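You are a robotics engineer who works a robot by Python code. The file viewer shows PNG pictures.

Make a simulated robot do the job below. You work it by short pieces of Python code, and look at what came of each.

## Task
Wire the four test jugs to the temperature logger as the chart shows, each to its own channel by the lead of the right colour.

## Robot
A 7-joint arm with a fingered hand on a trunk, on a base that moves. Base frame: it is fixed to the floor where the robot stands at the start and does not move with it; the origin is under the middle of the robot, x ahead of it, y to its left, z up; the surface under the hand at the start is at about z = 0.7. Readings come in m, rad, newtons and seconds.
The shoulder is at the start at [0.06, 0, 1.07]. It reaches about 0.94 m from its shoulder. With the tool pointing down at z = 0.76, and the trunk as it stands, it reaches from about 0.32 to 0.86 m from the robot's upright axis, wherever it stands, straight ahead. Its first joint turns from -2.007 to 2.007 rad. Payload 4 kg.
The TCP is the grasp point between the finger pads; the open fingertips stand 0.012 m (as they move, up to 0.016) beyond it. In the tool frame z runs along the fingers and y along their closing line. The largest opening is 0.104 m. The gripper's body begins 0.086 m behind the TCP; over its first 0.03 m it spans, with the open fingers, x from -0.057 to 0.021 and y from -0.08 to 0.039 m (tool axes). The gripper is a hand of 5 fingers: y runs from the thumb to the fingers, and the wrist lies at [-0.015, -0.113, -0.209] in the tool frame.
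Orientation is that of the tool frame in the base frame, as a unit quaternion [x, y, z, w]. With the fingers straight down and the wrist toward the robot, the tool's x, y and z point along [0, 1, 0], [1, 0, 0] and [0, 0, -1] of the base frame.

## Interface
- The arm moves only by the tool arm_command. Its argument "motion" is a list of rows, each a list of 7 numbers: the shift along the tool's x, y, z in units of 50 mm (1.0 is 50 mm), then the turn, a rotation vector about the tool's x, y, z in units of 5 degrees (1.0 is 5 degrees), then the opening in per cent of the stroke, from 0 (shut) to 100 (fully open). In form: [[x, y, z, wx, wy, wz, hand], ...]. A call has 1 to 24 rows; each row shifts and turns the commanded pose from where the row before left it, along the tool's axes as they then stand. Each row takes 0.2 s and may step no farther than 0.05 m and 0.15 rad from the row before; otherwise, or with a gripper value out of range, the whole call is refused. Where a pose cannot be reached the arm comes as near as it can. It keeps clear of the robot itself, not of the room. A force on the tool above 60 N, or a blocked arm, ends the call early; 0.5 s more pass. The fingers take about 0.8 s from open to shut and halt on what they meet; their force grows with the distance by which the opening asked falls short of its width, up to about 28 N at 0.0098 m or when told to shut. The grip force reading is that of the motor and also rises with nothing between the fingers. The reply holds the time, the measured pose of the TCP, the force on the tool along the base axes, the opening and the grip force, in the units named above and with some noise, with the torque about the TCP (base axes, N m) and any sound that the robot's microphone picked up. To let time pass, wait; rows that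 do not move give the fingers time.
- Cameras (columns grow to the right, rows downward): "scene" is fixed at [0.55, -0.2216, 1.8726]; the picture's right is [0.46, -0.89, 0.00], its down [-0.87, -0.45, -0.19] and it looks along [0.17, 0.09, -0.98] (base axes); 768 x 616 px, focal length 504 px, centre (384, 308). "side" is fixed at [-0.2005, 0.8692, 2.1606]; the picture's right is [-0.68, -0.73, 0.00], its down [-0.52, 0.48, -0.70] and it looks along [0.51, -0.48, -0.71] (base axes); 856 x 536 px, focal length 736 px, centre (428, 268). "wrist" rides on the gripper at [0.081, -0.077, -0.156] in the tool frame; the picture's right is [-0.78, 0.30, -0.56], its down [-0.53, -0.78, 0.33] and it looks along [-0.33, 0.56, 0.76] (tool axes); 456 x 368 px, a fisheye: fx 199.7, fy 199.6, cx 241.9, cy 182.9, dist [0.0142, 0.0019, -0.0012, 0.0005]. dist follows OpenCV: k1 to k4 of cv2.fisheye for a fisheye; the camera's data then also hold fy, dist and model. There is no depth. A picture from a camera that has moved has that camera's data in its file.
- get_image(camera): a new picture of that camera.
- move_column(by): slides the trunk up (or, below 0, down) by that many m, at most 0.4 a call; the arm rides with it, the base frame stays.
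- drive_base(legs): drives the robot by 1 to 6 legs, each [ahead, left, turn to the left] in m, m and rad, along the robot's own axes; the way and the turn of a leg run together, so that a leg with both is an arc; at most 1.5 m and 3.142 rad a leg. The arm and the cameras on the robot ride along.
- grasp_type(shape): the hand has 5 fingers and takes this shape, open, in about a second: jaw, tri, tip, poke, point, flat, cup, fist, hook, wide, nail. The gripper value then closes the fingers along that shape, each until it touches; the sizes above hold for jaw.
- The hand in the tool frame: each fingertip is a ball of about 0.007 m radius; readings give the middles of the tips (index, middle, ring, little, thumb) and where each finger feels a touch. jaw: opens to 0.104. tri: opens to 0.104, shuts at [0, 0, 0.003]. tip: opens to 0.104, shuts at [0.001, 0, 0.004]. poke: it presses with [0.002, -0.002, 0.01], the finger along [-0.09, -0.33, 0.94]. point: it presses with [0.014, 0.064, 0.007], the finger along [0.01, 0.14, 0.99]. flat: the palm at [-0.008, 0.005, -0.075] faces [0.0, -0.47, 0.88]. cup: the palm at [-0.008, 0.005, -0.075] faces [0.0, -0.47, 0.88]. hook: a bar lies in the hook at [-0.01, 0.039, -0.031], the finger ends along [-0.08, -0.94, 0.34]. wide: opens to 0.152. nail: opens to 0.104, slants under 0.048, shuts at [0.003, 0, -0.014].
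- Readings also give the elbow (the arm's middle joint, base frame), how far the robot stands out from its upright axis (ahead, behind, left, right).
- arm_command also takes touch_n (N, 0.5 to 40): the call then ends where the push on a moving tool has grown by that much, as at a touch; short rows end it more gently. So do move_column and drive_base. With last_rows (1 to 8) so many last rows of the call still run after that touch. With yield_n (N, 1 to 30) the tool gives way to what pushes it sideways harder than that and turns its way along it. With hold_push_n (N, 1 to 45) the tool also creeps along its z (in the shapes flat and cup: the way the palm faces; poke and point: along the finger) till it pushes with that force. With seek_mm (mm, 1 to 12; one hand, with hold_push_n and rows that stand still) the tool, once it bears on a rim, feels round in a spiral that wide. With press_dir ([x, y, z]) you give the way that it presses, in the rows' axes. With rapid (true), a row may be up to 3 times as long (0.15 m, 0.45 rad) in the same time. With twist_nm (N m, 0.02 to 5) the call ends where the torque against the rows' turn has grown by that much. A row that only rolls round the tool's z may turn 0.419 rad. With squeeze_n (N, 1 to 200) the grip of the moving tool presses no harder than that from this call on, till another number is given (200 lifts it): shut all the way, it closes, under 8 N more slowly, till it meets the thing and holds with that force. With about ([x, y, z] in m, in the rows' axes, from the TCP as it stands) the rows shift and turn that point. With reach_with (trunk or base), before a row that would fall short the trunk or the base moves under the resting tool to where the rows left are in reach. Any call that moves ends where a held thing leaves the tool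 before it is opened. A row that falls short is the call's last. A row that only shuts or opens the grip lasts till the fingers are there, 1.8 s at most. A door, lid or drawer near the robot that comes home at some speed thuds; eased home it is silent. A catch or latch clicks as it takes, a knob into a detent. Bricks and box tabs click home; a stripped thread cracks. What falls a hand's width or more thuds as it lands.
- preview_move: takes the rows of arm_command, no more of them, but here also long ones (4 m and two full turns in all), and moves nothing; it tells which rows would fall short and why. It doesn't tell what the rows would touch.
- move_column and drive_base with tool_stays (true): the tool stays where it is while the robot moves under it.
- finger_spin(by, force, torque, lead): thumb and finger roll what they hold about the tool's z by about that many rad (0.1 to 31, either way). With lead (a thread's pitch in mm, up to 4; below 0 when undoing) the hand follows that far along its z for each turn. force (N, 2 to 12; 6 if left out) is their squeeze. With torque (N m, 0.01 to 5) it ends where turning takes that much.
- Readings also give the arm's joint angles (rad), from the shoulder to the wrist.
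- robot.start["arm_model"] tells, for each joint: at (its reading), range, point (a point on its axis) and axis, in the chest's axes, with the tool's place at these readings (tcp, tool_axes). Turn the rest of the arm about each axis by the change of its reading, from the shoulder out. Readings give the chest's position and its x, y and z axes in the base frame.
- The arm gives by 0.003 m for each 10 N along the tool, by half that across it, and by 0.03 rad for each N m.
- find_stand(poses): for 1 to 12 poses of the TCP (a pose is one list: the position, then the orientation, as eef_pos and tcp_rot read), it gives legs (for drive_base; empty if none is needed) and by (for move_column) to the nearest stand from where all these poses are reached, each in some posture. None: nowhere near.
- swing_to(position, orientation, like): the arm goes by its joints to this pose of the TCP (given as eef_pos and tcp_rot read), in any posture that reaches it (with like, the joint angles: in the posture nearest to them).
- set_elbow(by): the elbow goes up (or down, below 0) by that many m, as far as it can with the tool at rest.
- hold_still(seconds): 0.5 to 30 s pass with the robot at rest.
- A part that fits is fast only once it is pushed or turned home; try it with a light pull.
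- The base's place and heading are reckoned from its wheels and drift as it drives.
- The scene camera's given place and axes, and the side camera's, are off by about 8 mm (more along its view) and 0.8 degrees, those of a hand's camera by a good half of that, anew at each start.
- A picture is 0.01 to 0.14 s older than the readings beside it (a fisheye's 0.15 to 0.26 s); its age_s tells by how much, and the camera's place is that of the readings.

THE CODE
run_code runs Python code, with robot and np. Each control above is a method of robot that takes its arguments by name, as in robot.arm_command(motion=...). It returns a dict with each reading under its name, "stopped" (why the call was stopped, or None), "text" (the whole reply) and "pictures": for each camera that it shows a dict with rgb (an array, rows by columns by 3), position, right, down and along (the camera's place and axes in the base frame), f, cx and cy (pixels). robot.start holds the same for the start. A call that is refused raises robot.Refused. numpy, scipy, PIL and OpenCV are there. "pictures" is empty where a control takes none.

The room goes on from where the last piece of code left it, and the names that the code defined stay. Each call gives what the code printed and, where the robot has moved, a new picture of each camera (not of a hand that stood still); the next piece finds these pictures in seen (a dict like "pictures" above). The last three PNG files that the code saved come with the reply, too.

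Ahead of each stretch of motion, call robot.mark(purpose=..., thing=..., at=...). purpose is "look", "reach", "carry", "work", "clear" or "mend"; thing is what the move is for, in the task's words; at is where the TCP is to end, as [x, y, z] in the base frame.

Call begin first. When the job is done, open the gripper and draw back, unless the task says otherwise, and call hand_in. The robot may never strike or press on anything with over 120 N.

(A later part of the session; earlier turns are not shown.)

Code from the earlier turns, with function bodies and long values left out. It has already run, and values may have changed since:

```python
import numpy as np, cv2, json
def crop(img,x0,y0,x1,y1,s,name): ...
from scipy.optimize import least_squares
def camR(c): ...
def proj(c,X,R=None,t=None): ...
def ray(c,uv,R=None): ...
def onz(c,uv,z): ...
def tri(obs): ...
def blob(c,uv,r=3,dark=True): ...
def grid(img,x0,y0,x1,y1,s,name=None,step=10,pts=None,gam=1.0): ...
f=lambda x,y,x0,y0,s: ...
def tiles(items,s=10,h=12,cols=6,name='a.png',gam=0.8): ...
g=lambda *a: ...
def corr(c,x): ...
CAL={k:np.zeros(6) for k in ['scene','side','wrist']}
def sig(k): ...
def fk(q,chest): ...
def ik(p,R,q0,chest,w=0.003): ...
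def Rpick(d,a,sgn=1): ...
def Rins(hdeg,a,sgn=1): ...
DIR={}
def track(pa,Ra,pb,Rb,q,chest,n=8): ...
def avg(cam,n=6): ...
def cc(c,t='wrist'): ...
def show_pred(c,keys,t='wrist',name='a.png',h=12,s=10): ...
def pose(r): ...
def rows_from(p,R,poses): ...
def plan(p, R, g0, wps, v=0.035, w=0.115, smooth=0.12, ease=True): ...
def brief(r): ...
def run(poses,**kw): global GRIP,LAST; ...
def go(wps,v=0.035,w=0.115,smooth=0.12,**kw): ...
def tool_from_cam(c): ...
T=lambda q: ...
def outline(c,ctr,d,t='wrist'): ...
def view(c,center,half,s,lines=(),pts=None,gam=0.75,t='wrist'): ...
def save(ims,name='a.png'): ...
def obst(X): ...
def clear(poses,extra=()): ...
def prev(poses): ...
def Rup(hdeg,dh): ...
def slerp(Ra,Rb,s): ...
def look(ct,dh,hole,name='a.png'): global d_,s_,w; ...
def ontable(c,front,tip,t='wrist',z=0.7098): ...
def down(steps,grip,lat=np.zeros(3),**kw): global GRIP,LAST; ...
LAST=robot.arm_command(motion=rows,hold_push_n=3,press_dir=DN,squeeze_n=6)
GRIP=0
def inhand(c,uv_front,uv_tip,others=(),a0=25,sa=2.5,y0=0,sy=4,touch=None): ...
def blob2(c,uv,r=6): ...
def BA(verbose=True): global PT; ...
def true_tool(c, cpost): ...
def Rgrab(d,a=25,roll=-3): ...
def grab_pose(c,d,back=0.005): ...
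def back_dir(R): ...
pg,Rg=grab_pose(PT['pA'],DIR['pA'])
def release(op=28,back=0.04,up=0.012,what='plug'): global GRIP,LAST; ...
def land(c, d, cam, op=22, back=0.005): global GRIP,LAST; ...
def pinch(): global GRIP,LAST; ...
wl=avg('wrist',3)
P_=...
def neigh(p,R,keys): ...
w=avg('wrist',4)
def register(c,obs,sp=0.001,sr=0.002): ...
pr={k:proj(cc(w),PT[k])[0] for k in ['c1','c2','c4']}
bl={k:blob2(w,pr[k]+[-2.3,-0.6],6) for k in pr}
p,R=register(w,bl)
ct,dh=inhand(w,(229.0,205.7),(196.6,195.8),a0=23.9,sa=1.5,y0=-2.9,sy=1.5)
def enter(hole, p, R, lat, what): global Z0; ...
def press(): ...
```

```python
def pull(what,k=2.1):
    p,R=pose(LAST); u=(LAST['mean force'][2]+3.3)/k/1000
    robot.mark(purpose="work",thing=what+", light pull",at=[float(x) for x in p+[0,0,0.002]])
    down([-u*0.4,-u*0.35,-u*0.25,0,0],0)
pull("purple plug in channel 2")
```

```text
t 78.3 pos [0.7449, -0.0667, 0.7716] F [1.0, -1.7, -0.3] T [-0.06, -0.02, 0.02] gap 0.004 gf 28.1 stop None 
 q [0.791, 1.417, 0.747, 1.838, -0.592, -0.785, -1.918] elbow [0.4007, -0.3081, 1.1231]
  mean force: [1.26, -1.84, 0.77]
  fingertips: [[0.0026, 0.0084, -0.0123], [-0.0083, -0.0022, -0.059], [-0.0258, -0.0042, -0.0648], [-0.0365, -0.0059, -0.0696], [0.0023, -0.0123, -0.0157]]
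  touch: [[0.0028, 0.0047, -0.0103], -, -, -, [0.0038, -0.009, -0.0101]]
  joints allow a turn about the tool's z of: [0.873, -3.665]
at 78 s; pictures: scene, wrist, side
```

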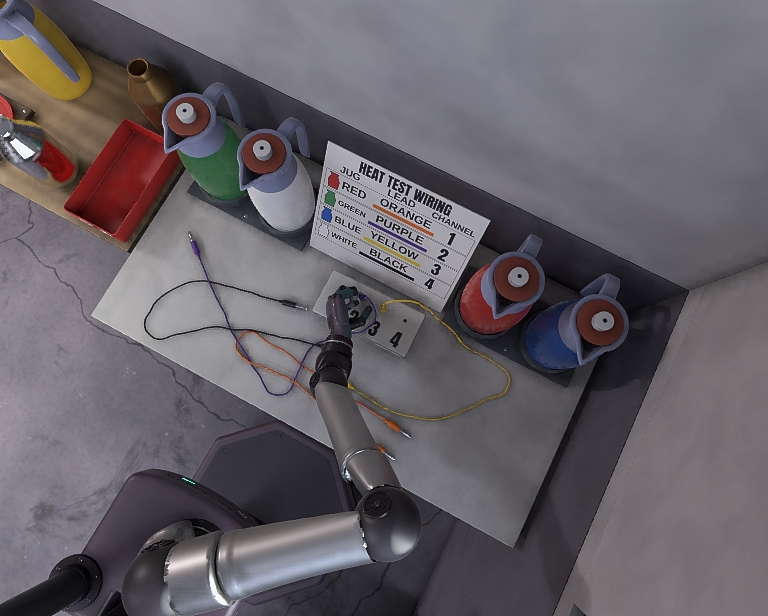

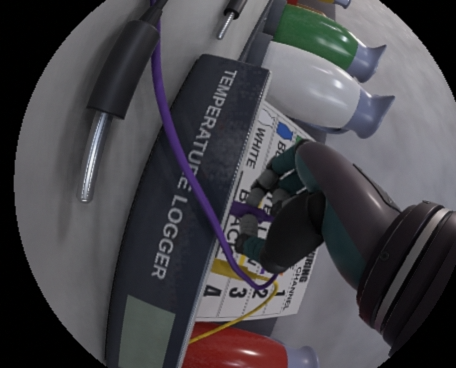

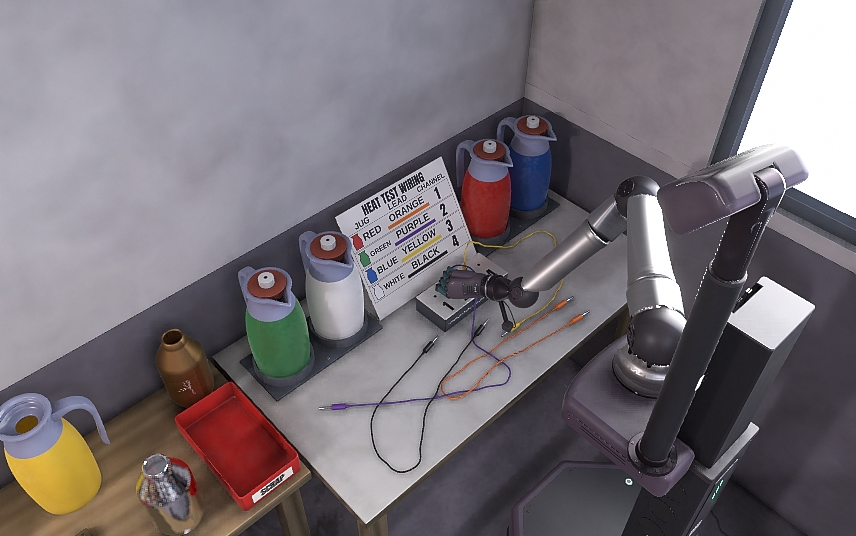

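```python
down([-0.0025,0,0],0)
```

```text
t 79.2 pos [0.7459, -0.068, 0.772] F [1.0, -1.8, -5.1] T [-0.12, -0.07, 0.01] gap 0.0033 gf 27.9 stop None 
 q [0.791, 1.414, 0.747, 1.84, -0.592, -0.784, -1.918] elbow [0.4025, -0.307, 1.1254]
  mean force: [0.1, -2.33, -4.6]
  fingertips: [[0.003, 0.0082, -0.0114], [-0.0083, -0.0022, -0.059], [-0.0258, -0.0042, -0.0648], [-0.0365, -0.0059, -0.0696], [0.0028, -0.0131, -0.0136]]
  touch: [[0.0041, 0.0051, -0.0114], -, -, -, [0.0054, -0.0088, -0.0101]]
  joints allow a turn about the tool's z of: [0.873, -3.665]
at 79 s; pictures: scene, wrist, side
```

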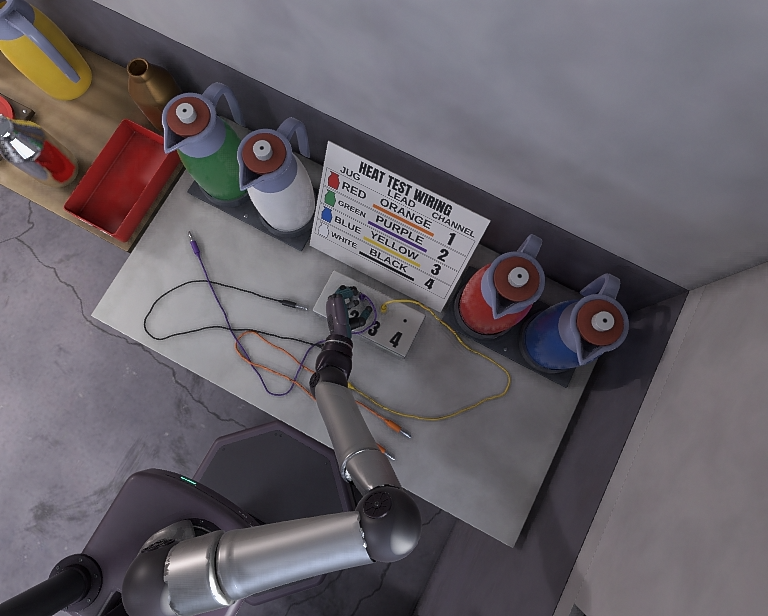

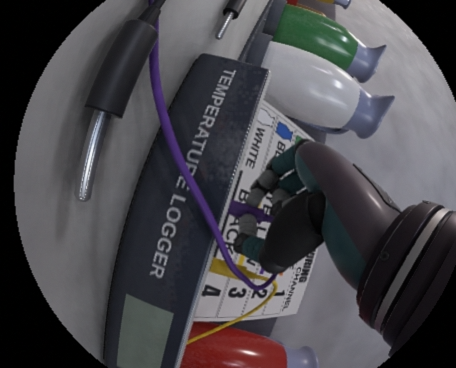

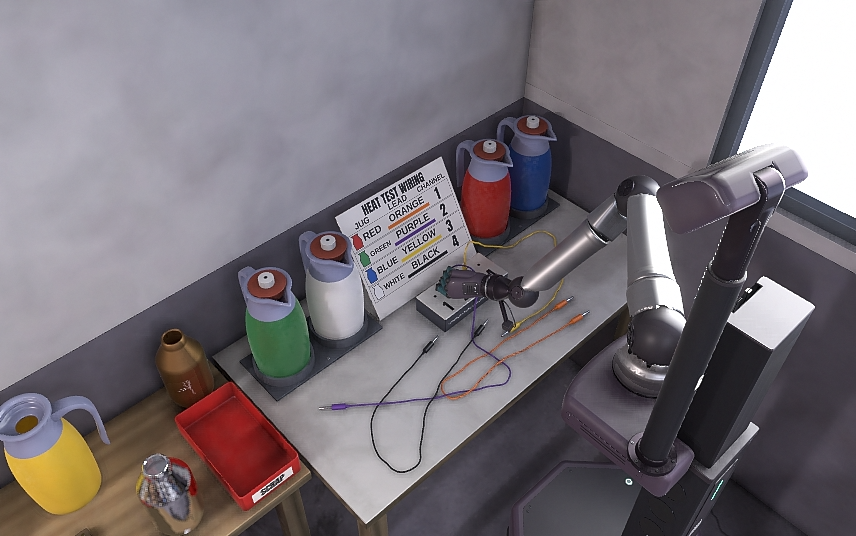

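```python
p,R=pose(LAST); b=back_dir(R); e=p+b*0.06+[0,0.005,0.06]
robot.mark(purpose="clear",thing="purple plug in channel 2",at=[float(x) for x in e])
run([(p,R,27),(p+b*0.008+[0,0,0.001],R,27),(p+b*0.022+[0,0,0.008],R,27),(p+b*0.038+[0,0.002,0.025],R,27),(p+b*0.052+[0,0.004,0.046],R,27),(e,R,27)])
w=avg('wrist',4); d_=avg('side',4); s_=avg('scene',4)
grid(s_['rgb'],130,220,430,470,5,'a.png',gam=0.8,step=20)
grid(d_['rgb'],310,240,600,480,5,'b.png',gam=0.8,step=20)
```

```text
t 82.9 pos [0.6907, -0.0413, 0.8329] F [0.2, 0.6, -0.2] T [0.04, 0.02, -0.01] gap 0.029 gf 0.1 stop None 
 q [0.819, 1.241, 0.792, 2.11, -0.429, -0.901, -1.998] elbow [0.3836, -0.3031, 1.1833]
  fingertips: [[0.0017, 0.0219, -0.0146], [-0.008, -0.0042, -0.0468], [-0.0248, -0.0062, -0.0546], [-0.0371, -0.0076, -0.0618], [0.0015, -0.0217, -0.0145]]
  joints allow a turn about the tool's z of: [1.047, -3.84]
 rows 6 err mm [0.9 0.5 0.9] deg [-0.01 -0.06 -0.02]
at 83 s; pictures: scene, wrist, side, a.png, b.png
```

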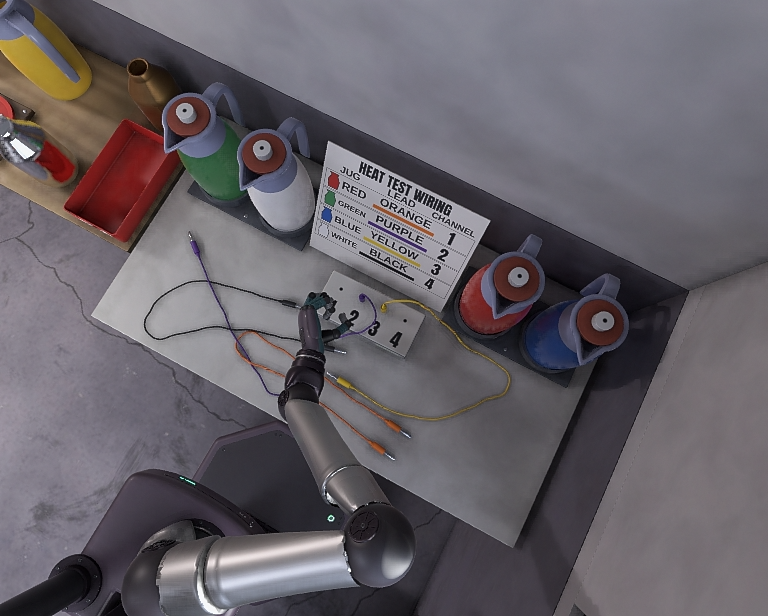

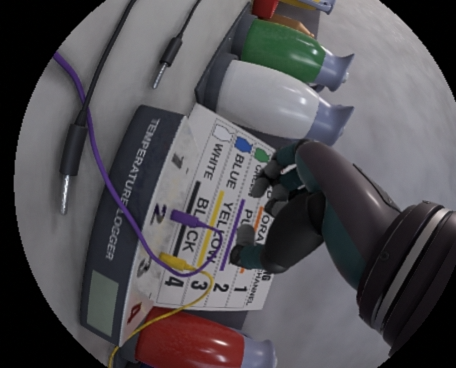

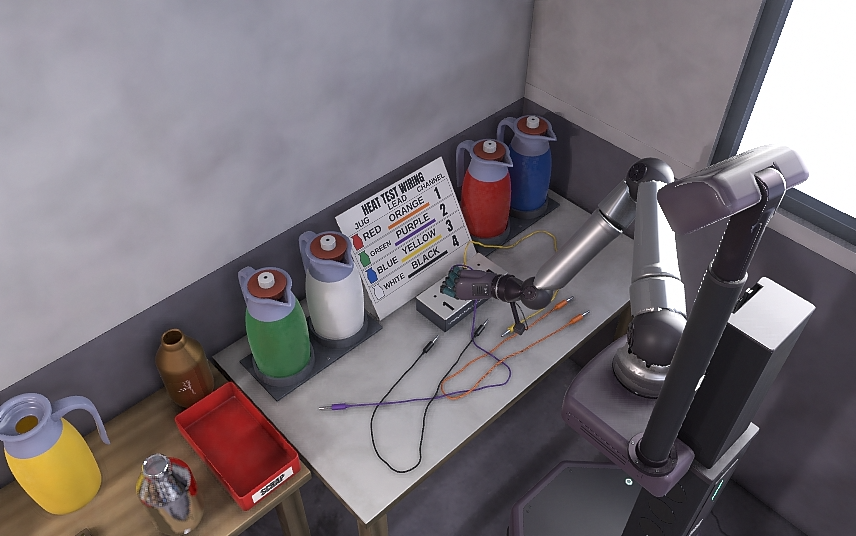

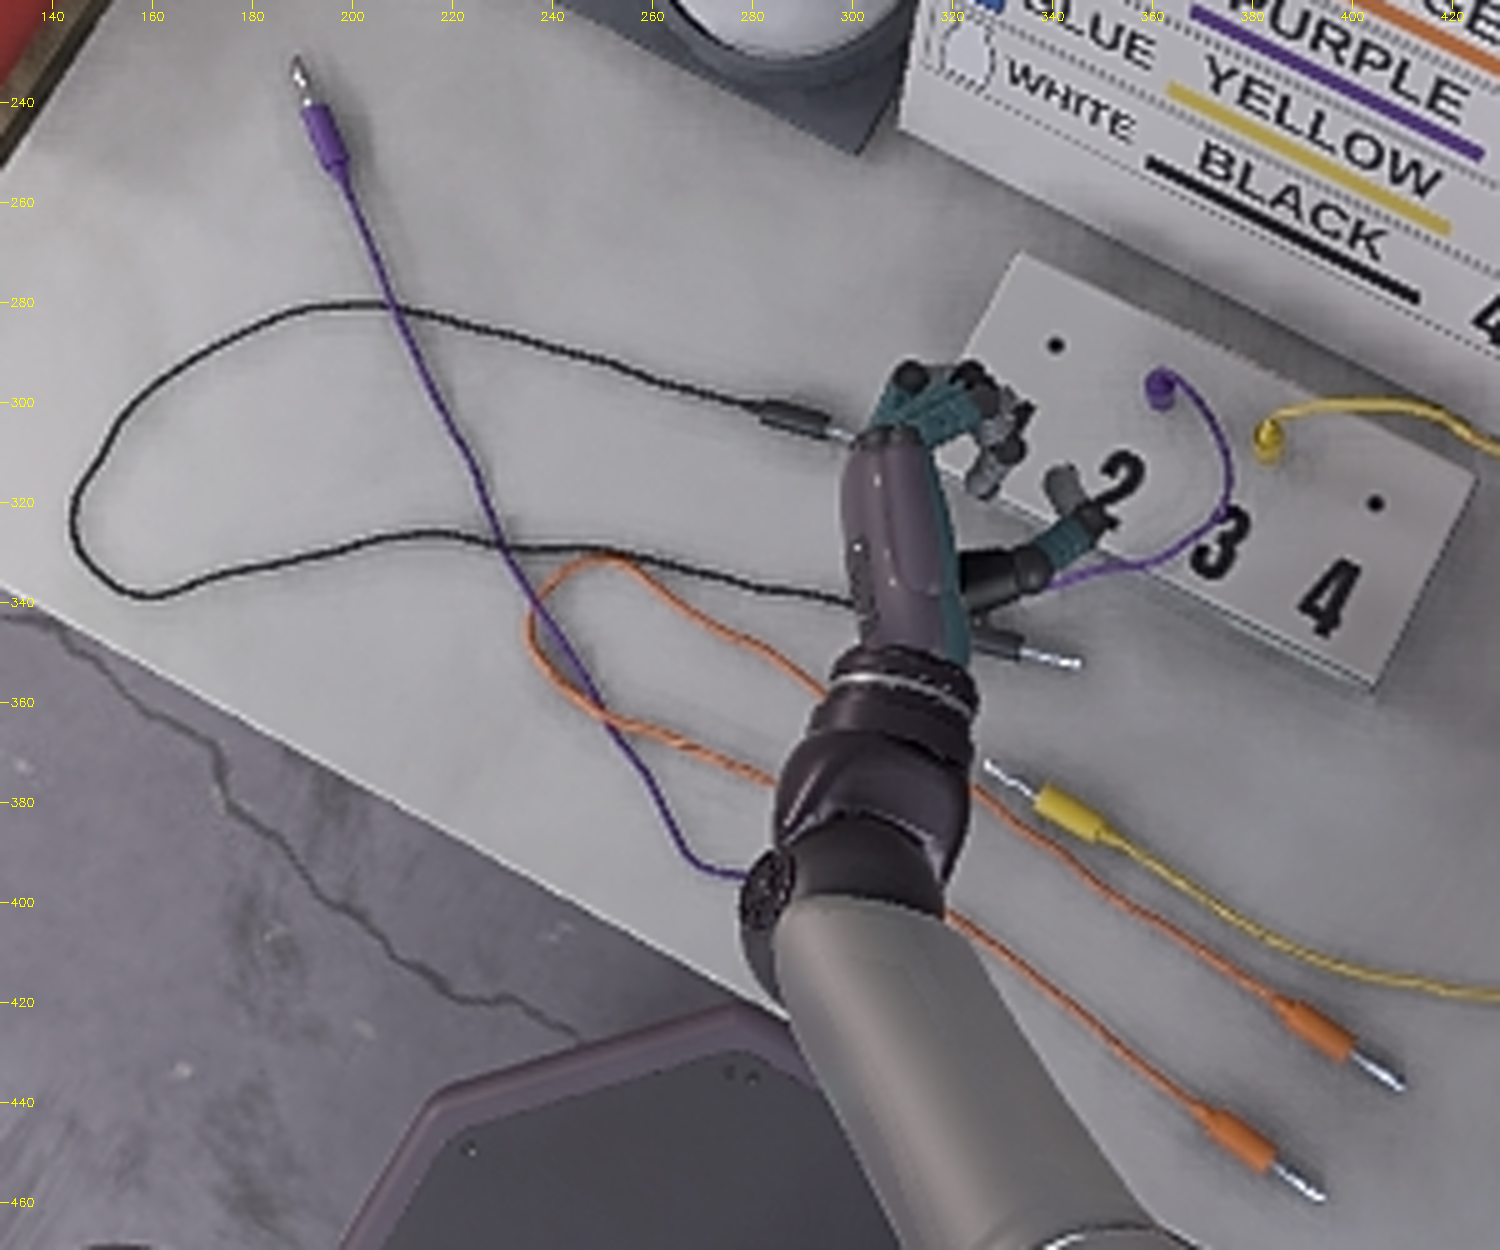

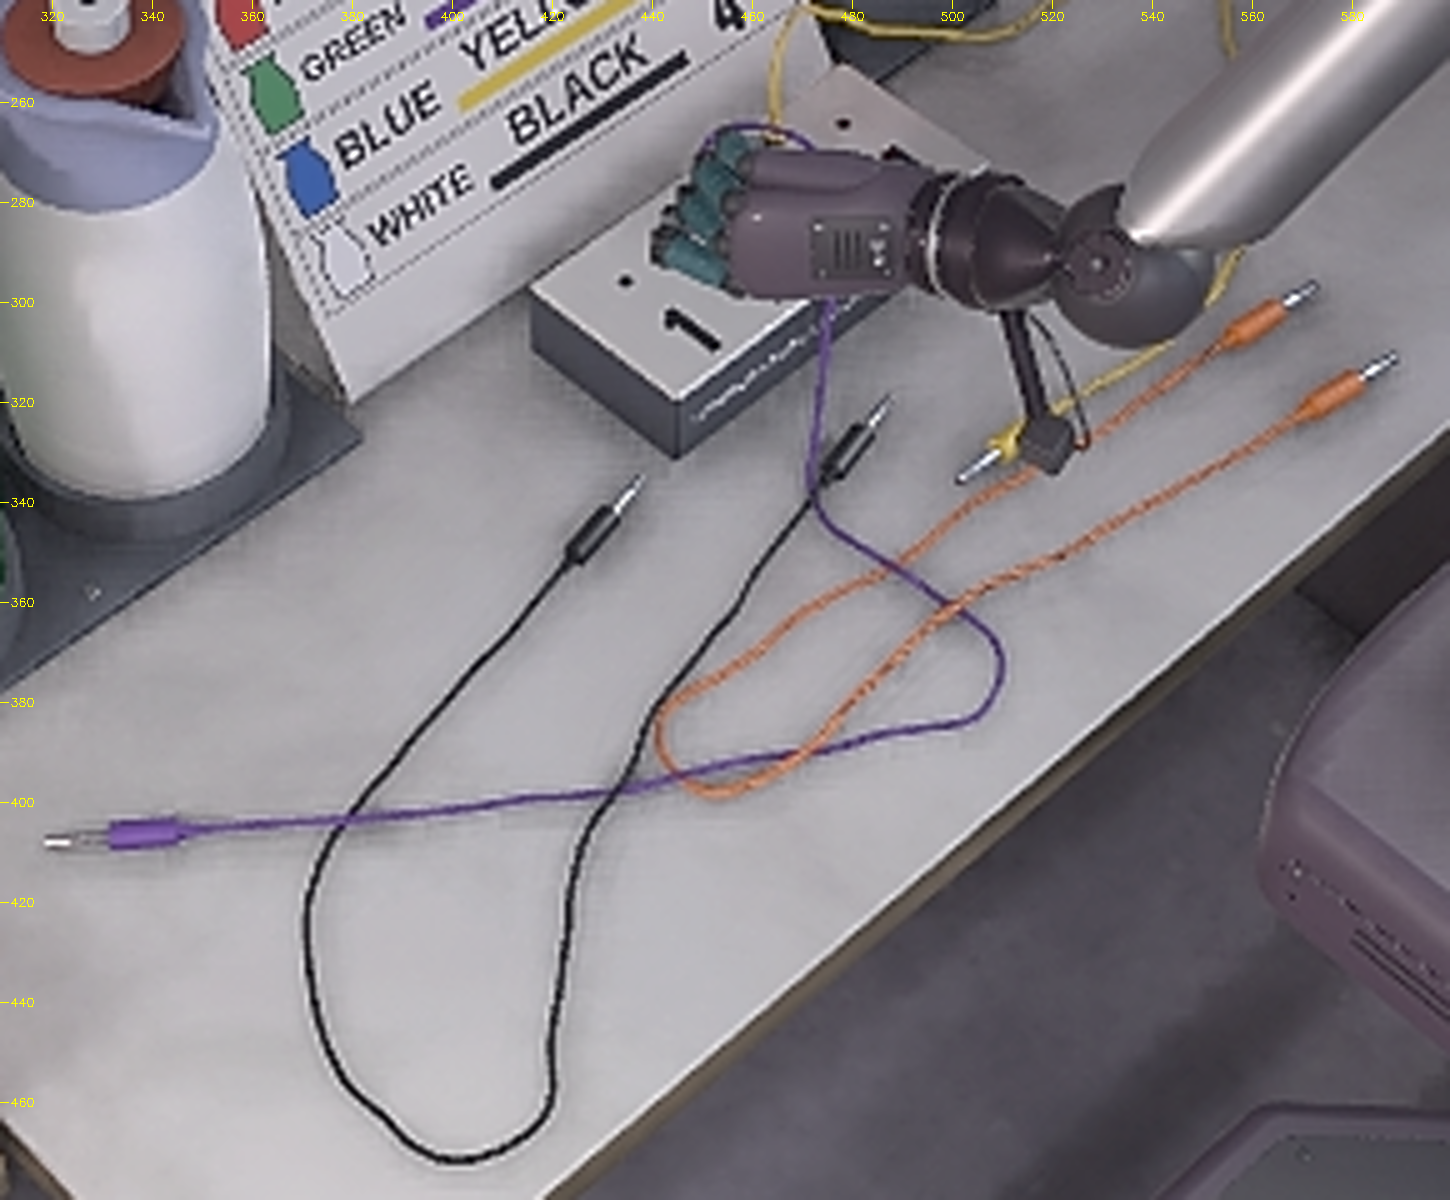

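```python
cy,dy=ontable(s_,g(313,106,130,220,5),g(293,55,130,220,5),t='scene',z=0.7085)
dy=DIR['pB']; cy=0.5*(cy+PT['pB'])
def reach(c,d,via,what,op=22,hover=0.045,v=0.04,w_=0.135,dry=False):
    global pg,Rg,P_,w
    pg,Rg=grab_pose(c,d); p,R=pose(LAST)
    P_=plan(p,R,GRIP,[(np.array(q),slerp(R,Rg,s),op+2) for q,s in via]+[(pg+[0,0,hover+0.04],Rg,op),(pg+[0,0,hover],Rg,op)],v=v,w=w_,smooth=0.07)
    clear(P_); prev(P_)
    if dry: return
    robot.mark(purpose="reach",thing=what,at=[float(x) for x in pg])
    run(P_); w=avg('wrist',4)
    save([view(w,c+d*0.012,45,11,outline(w,c,d))])
reach(cy,dy,[((0.66,0.10,0.86),0.4),((0.655,0.29,0.83),0.88)],"purple lead's other plug")
```

```text
ctr [0.6627 0.3641 0.7085] dir [0.606 0.795 0.   ] pin 0.0287
rows 19 near: {}
every row is in reach
t 87.9 pos [0.6626, 0.3612, 0.7382] F [-0.1, 0.2, -0.8] T [0.01, 0.01, -0.01] gap 0.0245 gf 0.2 stop None 
 q [-0.206, 1.986, 1.667, 1.295, 0.344, -1.613, -0.869] elbow [0.4709, 0.004, 0.9266]
  fingertips: [[0.0015, 0.0184, -0.0134], [-0.0089, -0.0044, -0.047], [-0.0248, -0.0062, -0.0546], [-0.0364, -0.0079, -0.0619], [0.0024, -0.0199, -0.0152]]
  joints allow a turn about the tool's z of: [0.175, -4.538]
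 rows 19 err mm [-0.6  0.6 -0.8] deg [0.07 0.21 0.1 ]
at 88 s; pictures: scene, wrist, side, a.png
```

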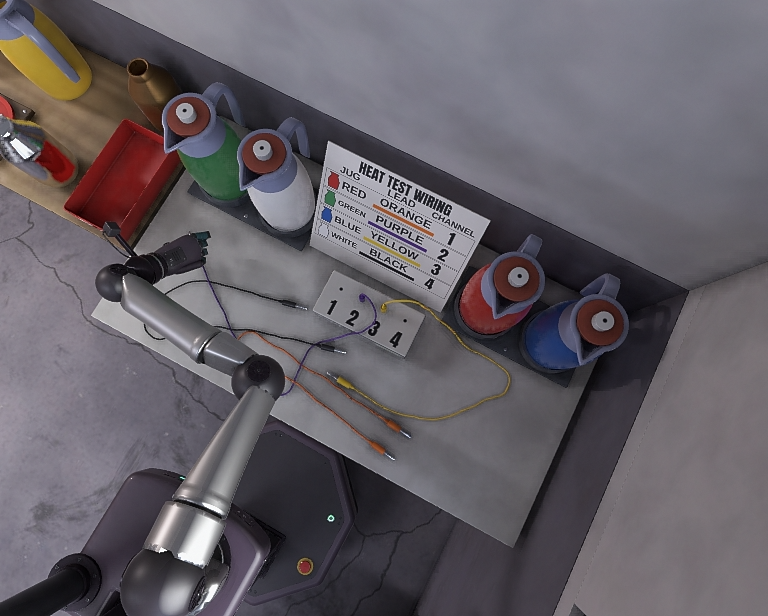

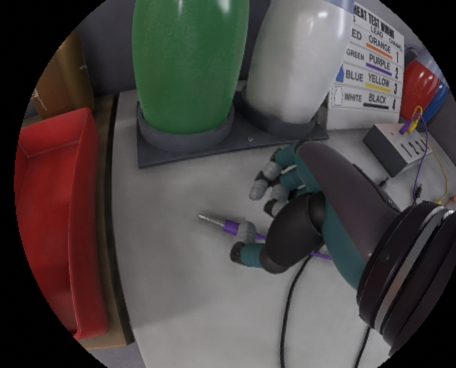

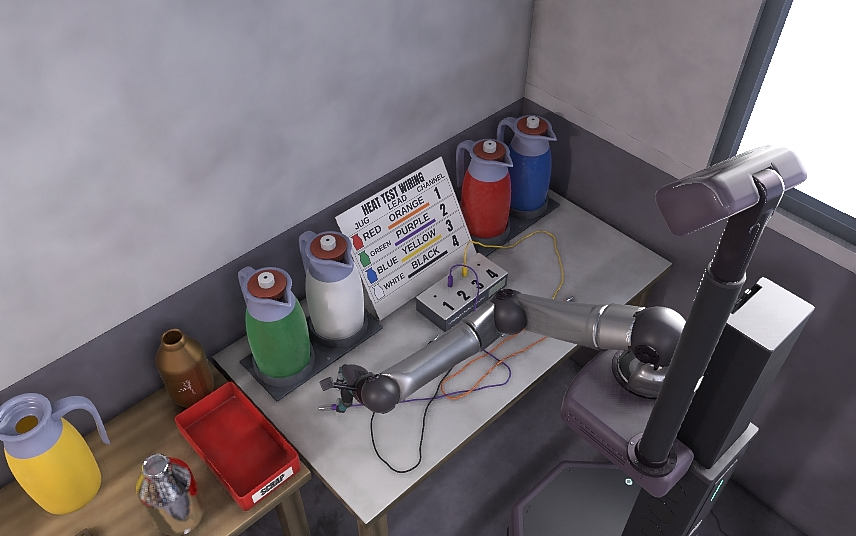

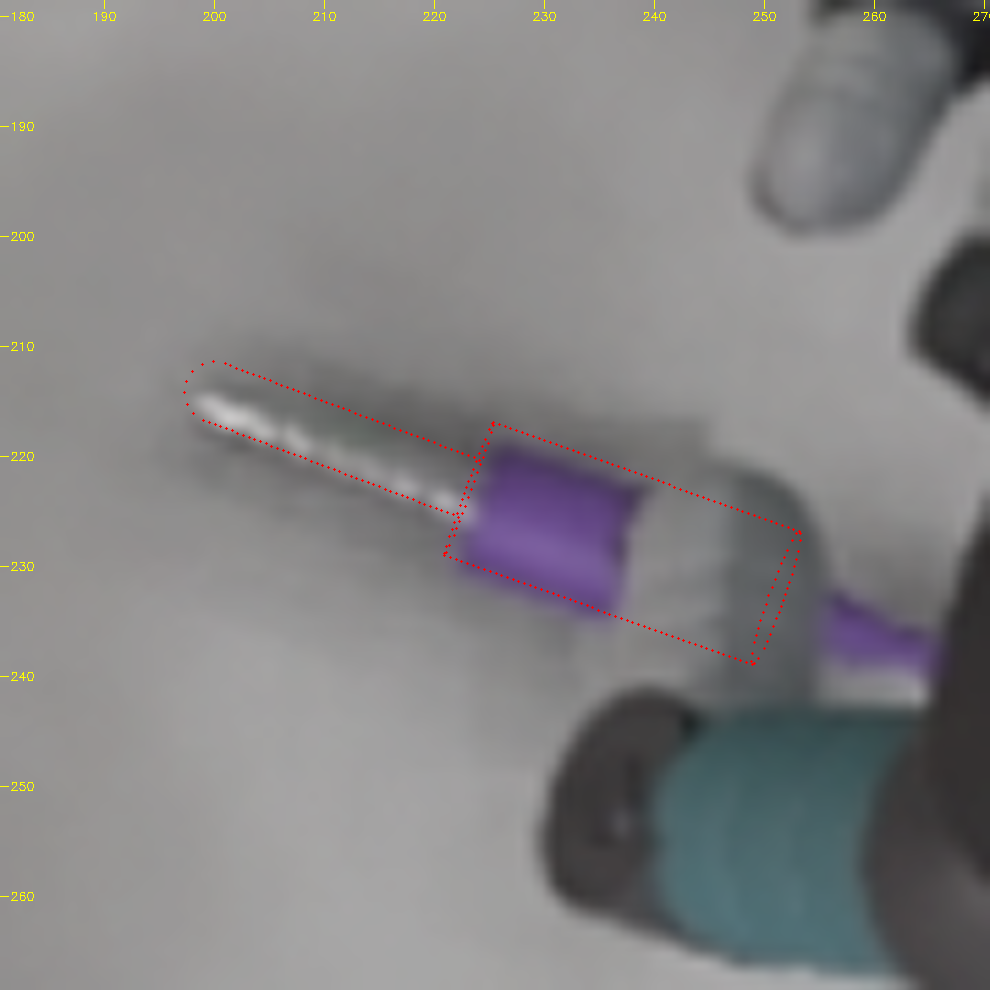

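```python
def pick(front,tip,what,at,op=22,back=0.005):
    global cy,dy,wl,w,d_,s_
    cy,dy=ontable(w,front,tip,z=0.7085)
    land(cy,dy,w,op=op,back=back)
    wl=avg('wrist',3)
    if abs(LAST['eef_pos'][2]-0.6945)>0.0035:
        print('NOT at the table'); save([view(wl,cy+dy*.012,60,8,outline(wl,cy,dy))]); return
    pinch()
    robot.mark(purpose="carry",thing=what,at=[float(x) for x in at])
    down([-0.004,-0.008,-0.008],0)
    if not LAST['stopped']: down([-0.008,-0.008,-0.008],0,squeeze_n=14)
    w=avg('wrist',4); d_=avg('side',4); s_=avg('scene',4); p,R=tool_from_cam(w); c=p+R@ct; d=R@dh
    save([view(wl,cy+dy*.012,42,8,outline(wl,cy,dy)),view(w,c+d*.015,42,8,outline(w,c,d))])
    save([view(d_,c+d*.015,20,16,outline(d_,c,d,'side'),t='side'),view(s_,c+d*.015,20,16,outline(s_,c,d,'scene'),t='scene')],'b.png')
pick((223.8,224.5),(197.6,214.4),"purple lead's plug to the green jug",PT['jg']+[0.012,0,0.016])
```

```text
ctr [0.6605 0.3628 0.7085] dir [0.615 0.789 0.   ] pin 0.0306
shift mm [ -1.5  -0.7 -45.1]
t 89.2 pos [0.6611, 0.3606, 0.7008] F [0.5, -0.5, -0.1] T [0.01, 0.02, 0.0] gap 0.0245 gf 0.0 stop None 
 q [-0.222, 1.998, 1.574, 1.239, 0.351, -1.55, -0.785] elbow [0.4706, 0.0107, 0.9247]
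  fingertips: [[0.0015, 0.0184, -0.0134], [-0.0089, -0.0044, -0.047], [-0.0248, -0.0062, -0.0546], [-0.0364, -0.0079, -0.0619], [0.0024, -0.0199, -0.0152]]
  joints allow a turn about the tool's z of: [0.0, -4.538]
t 90.9 pos [0.6615, 0.3605, 0.6955] F [-0.9, 0.4, 2.5] T [0.0, 0.03, 0.04] gap 0.0235 gf 0.0 stop stopped in row 6: the force on the tool changed by as much as was asked; the commanded pose now lies on the row's line, as far along as the tool got 
 q [-0.223, 2.002, 1.567, 1.232, 0.351, -1.543, -0.78] elbow [0.4688, 0.0115, 0.9233]
  fingertips: [[0.0015, 0.0184, -0.0134], [-0.0089, -0.0044, -0.047], [-0.0248, -0.0062, -0.0546], [-0.0364, -0.0079, -0.0619], [0.0019, -0.018, -0.0148]]
  touch: [-, -, -, -, [-0.0019, -0.0222, -0.0076]]
  joints allow a turn about the tool's z of: [0.0, -4.538]
  stopped in row 6: the force on the tool changed by as much as was asked; the commanded pose now lies on the row's line, as far along as the tool got
t 92.8 pos [0.6613, 0.3588, 0.6946] F [-0.5, -1.4, 1.0] T [-0.01, 0.02, 0.0] gap 0.0081 gf 2.8 stop None 
 q [-0.222, 2.002, 1.566, 1.234, 0.351, -1.543, -0.78] elbow [0.4701, 0.0095, 0.9213]
  mean force: [-0.5, 0.27, 1.87]
  fingertips: [[0.0031, 0.0105, -0.0124], [-0.0079, -0.004, -0.0534], [-0.0258, -0.0075, -0.0608], [-0.0355, -0.0071, -0.0666], [0.0031, -0.0147, -0.0149]]
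  touch: [[0.003, 0.0046, -0.0126], -, -, -, [0.0028, -0.0084, -0.0124]]
  joints allow a turn about the tool's z of: [0.0, -4.538]
t 93.9 pos [0.6615, 0.3595, 0.7135] F [-0.4, 0.2, 0.2] T [-0.02, -0.05, 0.0] gap 0.008 gf 2.9 stop None 
 q [-0.215, 1.974, 1.576, 1.264, 0.374, -1.573, -0.792] elbow [0.4735, 0.0076, 0.932]
  fingertips: [[0.0035, 0.0103, -0.0133], [-0.0079, -0.0035, -0.0524], [-0.0253, -0.0058, -0.0605], [-0.0355, -0.0071, -0.0666], [0.0031, -0.0147, -0.0149]]
  touch: [[0.0029, 0.0052, -0.0135], -, -, -, [0.0024, -0.0073, -0.013]]
  joints allow a turn about the tool's z of: [0.349, -4.538]
t 95.0 pos [0.6613, 0.3604, 0.738] F [-0.6, 0.4, 0.3] T [0.01, -0.01, 0.01] gap 0.0068 gf 5.7 stop None 
 q [-0.208, 1.937, 1.592, 1.297, 0.401, -1.607, -0.806] elbow [0.4786, 0.0093, 0.9441]
  fingertips: [[0.0035, 0.0103, -0.0133], [-0.0079, -0.0038, -0.058], [-0.0246, -0.0053, -0.0653], [-0.0371, -0.0075, -0.0696], [0.0031, -0.0147, -0.0149]]
  touch: [[0.0028, 0.0051, -0.0122], -, -, -, [0.0023, -0.0097, -0.0133]]
  joints allow a turn about the tool's z of: [2.269, -4.538]
at 95 s; pictures: scene, wrist, side, a.png, b.png
```

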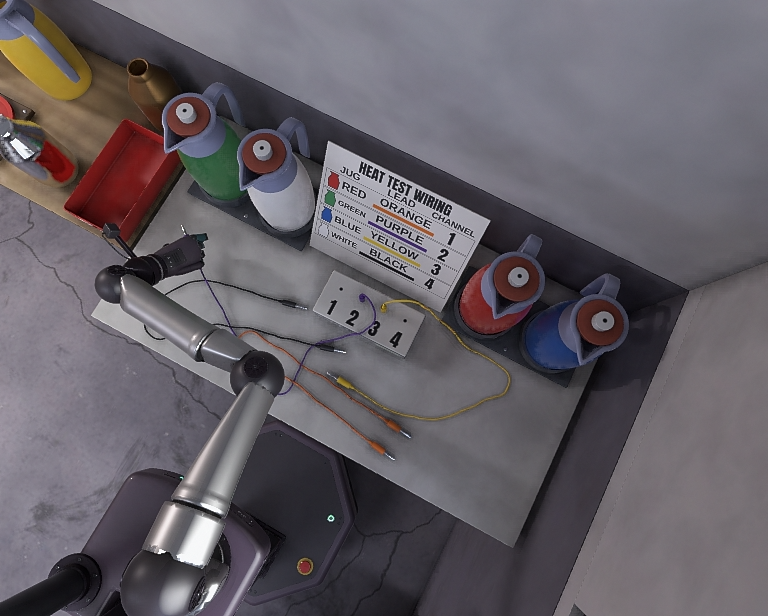

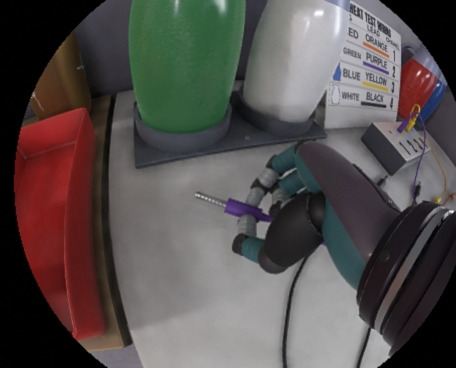

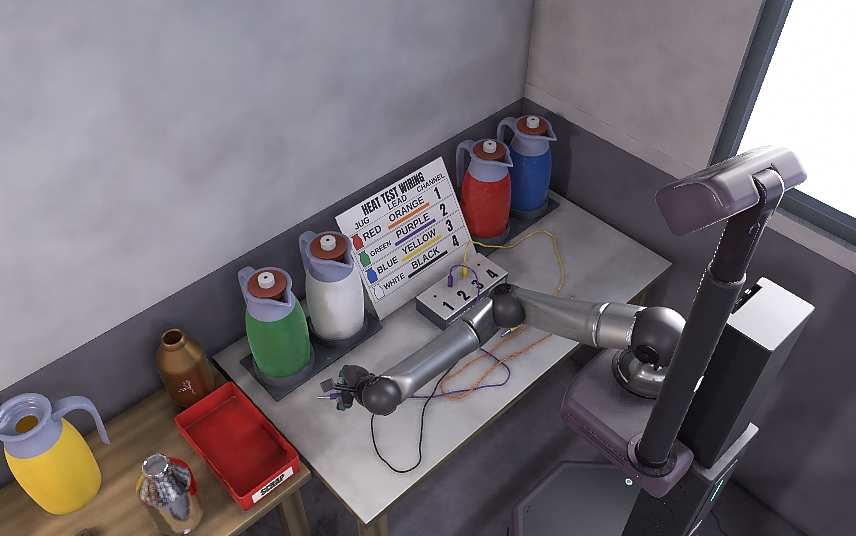

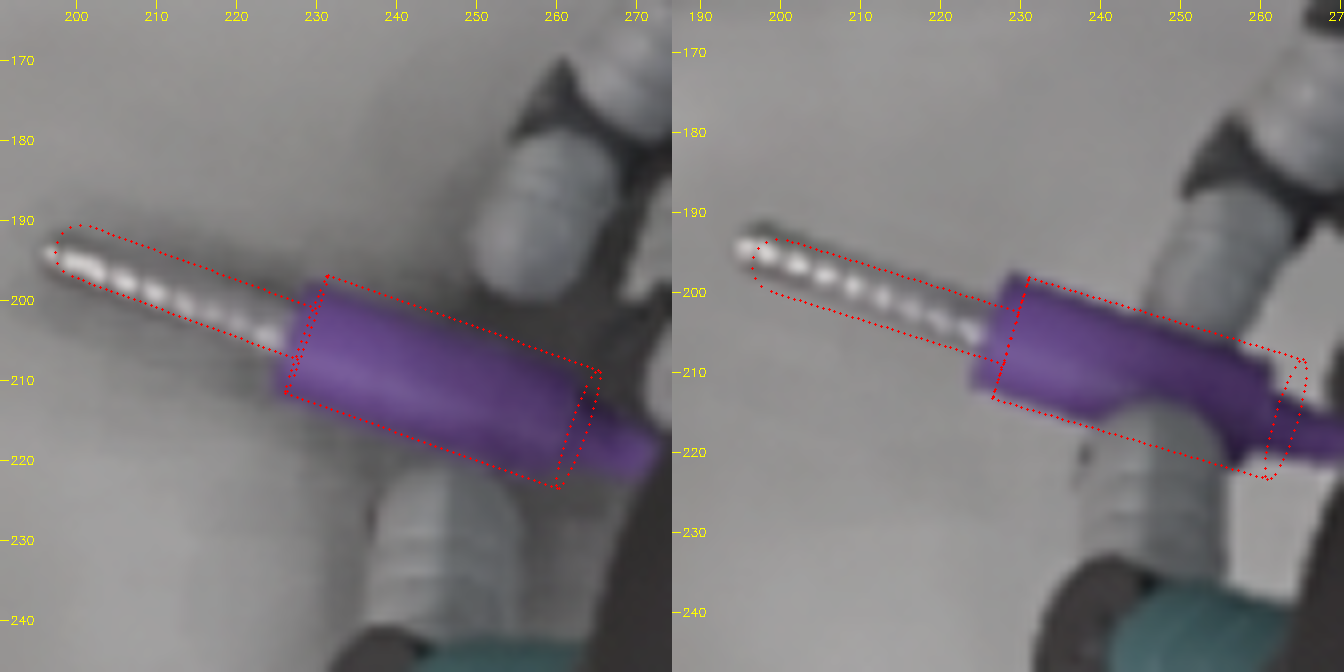

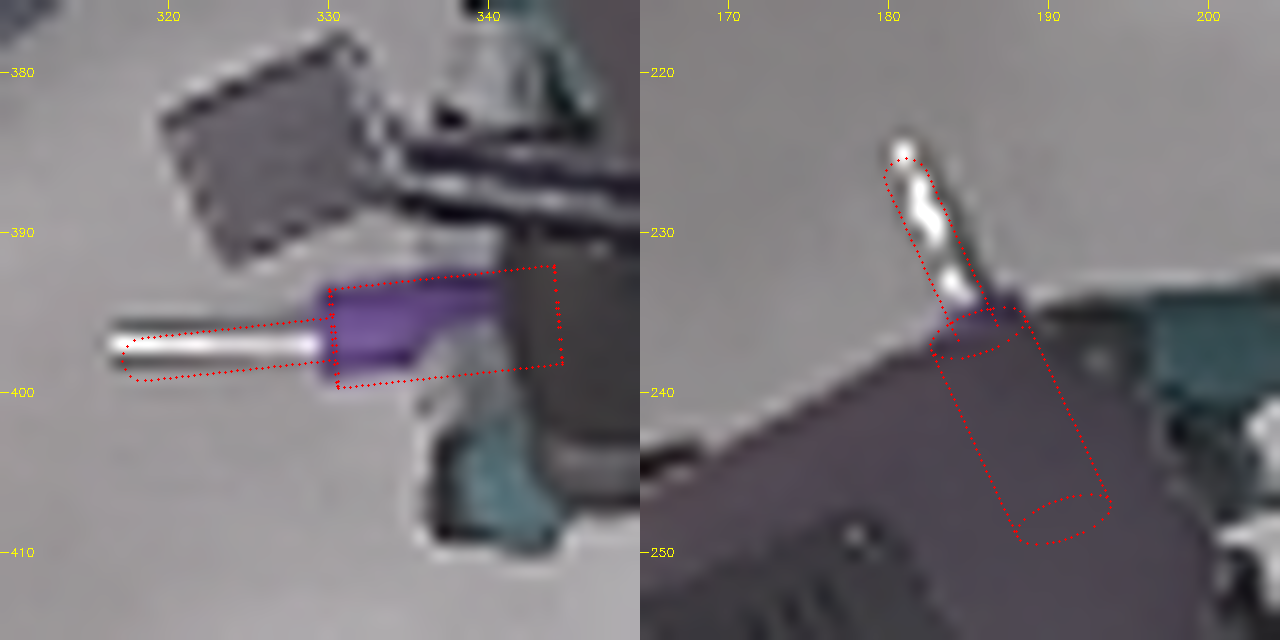

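```python
ct,dh=inhand(w,(226.3,204.6),(193.9,193.2),[('side',d_,(329.4,396.3),(315.9,397.0)),('scene',s_,(185.2,235.0),(180.6,223.7))],a0=23.5,sa=2,y0=-1,sy=3)
Ri=Rup(-15,dh); tipT=ct+dh*0.046
ph=PT['jg']+[0,0,0.03]-Ri@tipT
p,R=pose(LAST)
P_=plan(p,R,0,[(np.array([0.675,0.375,0.84]),slerp(R,Ri,0.2),0),(np.array([0.72,0.385,1.03]),slerp(R,Ri,0.7),0),(ph+[-0.05,0,0.015],slerp(R,Ri,0.97),0),(ph,Ri,0)],v=0.032,w=0.12)
clear(P_,[('tip',tipT,.003)]); prev(P_); prev(P_+[(ph-[0,0,0.07],Ri,0)])
robot.mark(purpose="carry",thing="purple lead's plug to the green jug",at=[float(x) for x in ph-[0,0,0.06]])
n=len(P_)*6//10
run(P_[:n])
d_=avg('side',3); s_=avg('scene',3)
grid(s_['rgb'],130,220,430,470,4,'a.png',gam=0.8,step=20)
grid(d_['rgb'],310,240,600,480,4,'b.png',gam=0.8,step=20)
```

```text
ctr [  8.3  -2.1 -11.1] a 22.5 ytilt -2.0 tip [50.7 -3.7  6.4] res [-0.8 -0.3  0.9  0.  -0.   0.5  0.1 -0.5 -0.3  0.7  0.5 -0.1  0.5 -0.5
  0.6 -0.2  0.4]
rows 22 near: {}
every row is in reach
every row is in reach
t 98.1 pos [0.7166, 0.3816, 1.0044] F [-0.6, -0.6, -0.8] T [0.01, -0.02, 0.0] gap 0.0063 gf 6.7 stop None 
 q [-0.227, 1.337, 1.41, 1.346, 0.569, -1.408, -2.117] elbow [0.4899, 0.0175, 1.1495]
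  fingertips: [[0.0043, 0.0087, -0.0127], [-0.0079, -0.0038, -0.058], [-0.0246, -0.0053, -0.0653], [-0.0371, -0.0075, -0.0696], [0.0045, -0.0142, -0.0151]]
  touch: [[0.0026, 0.0051, -0.012], -, -, -, [0.0029, -0.0098, -0.0127]]
  joints allow a turn about the tool's z of: [1.571, -0.698]
 rows 13 err mm [ 2.5 -2.   0.3] deg [ 0.24  0.15 -0.1 ]
at 99 s; pictures: scene, wrist, side, a.png, b.png
```

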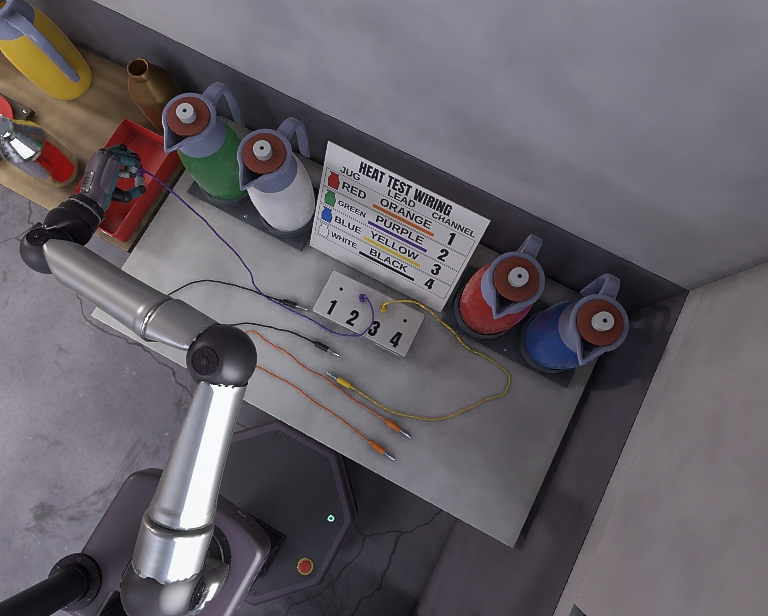

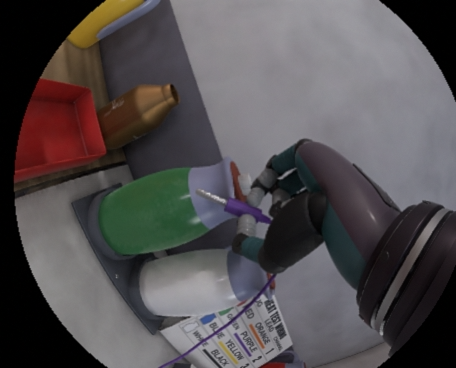

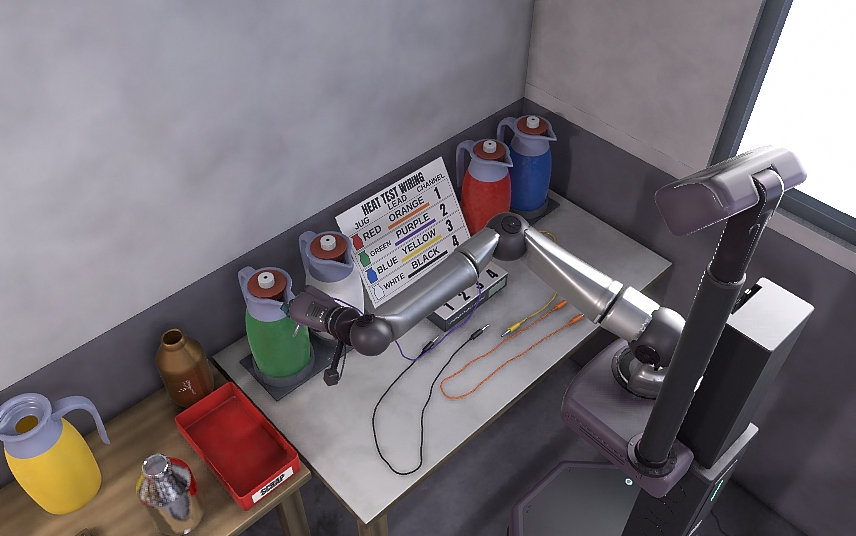

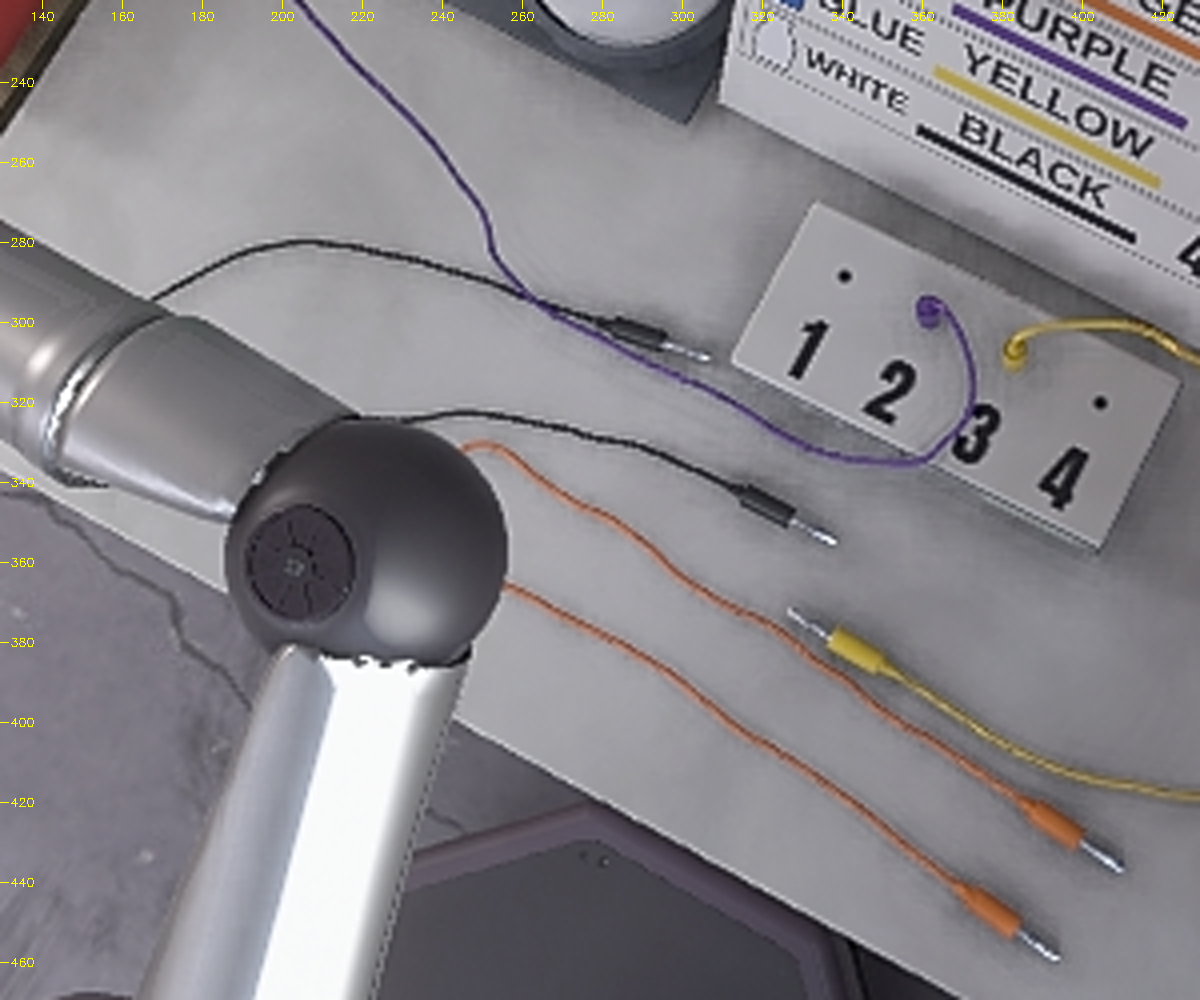

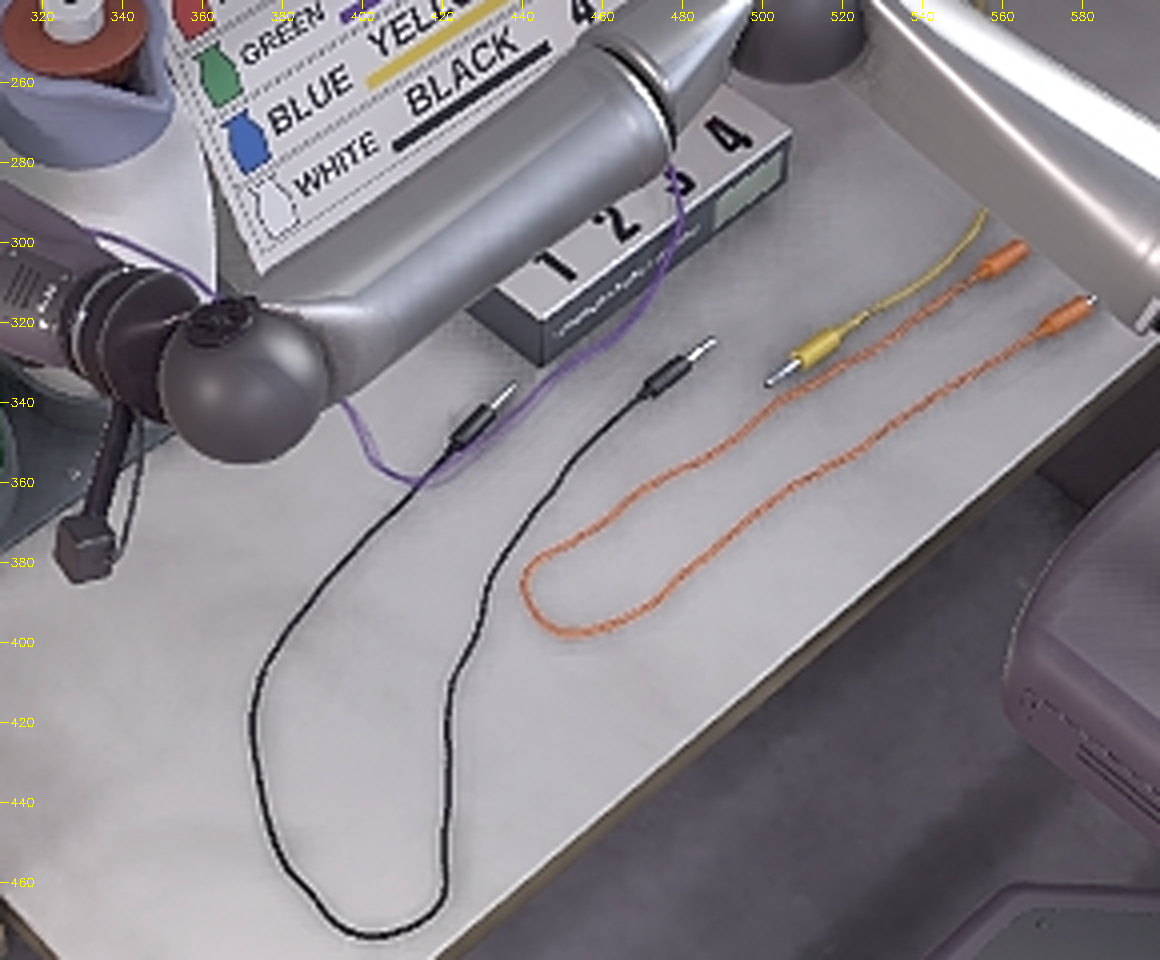

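```python
def hand_views():
    global w,d_,s_
    w=avg('wrist',4); d_=avg('side',4); s_=avg('scene',4); p,R=tool_from_cam(w); c=p+R@ct; d=R@dh
    save([view(w,c+d*.015,42,10,outline(w,c,d))])
    save([view(d_,c+d*.015,20,16,outline(d_,c,d,'side'),t='side'),view(s_,c+d*.015,20,16,outline(s_,c,d,'scene'),t='scene')],'b.png')
hand_views()
```

```text
at 99 s; pictures: a.png, b.png
```

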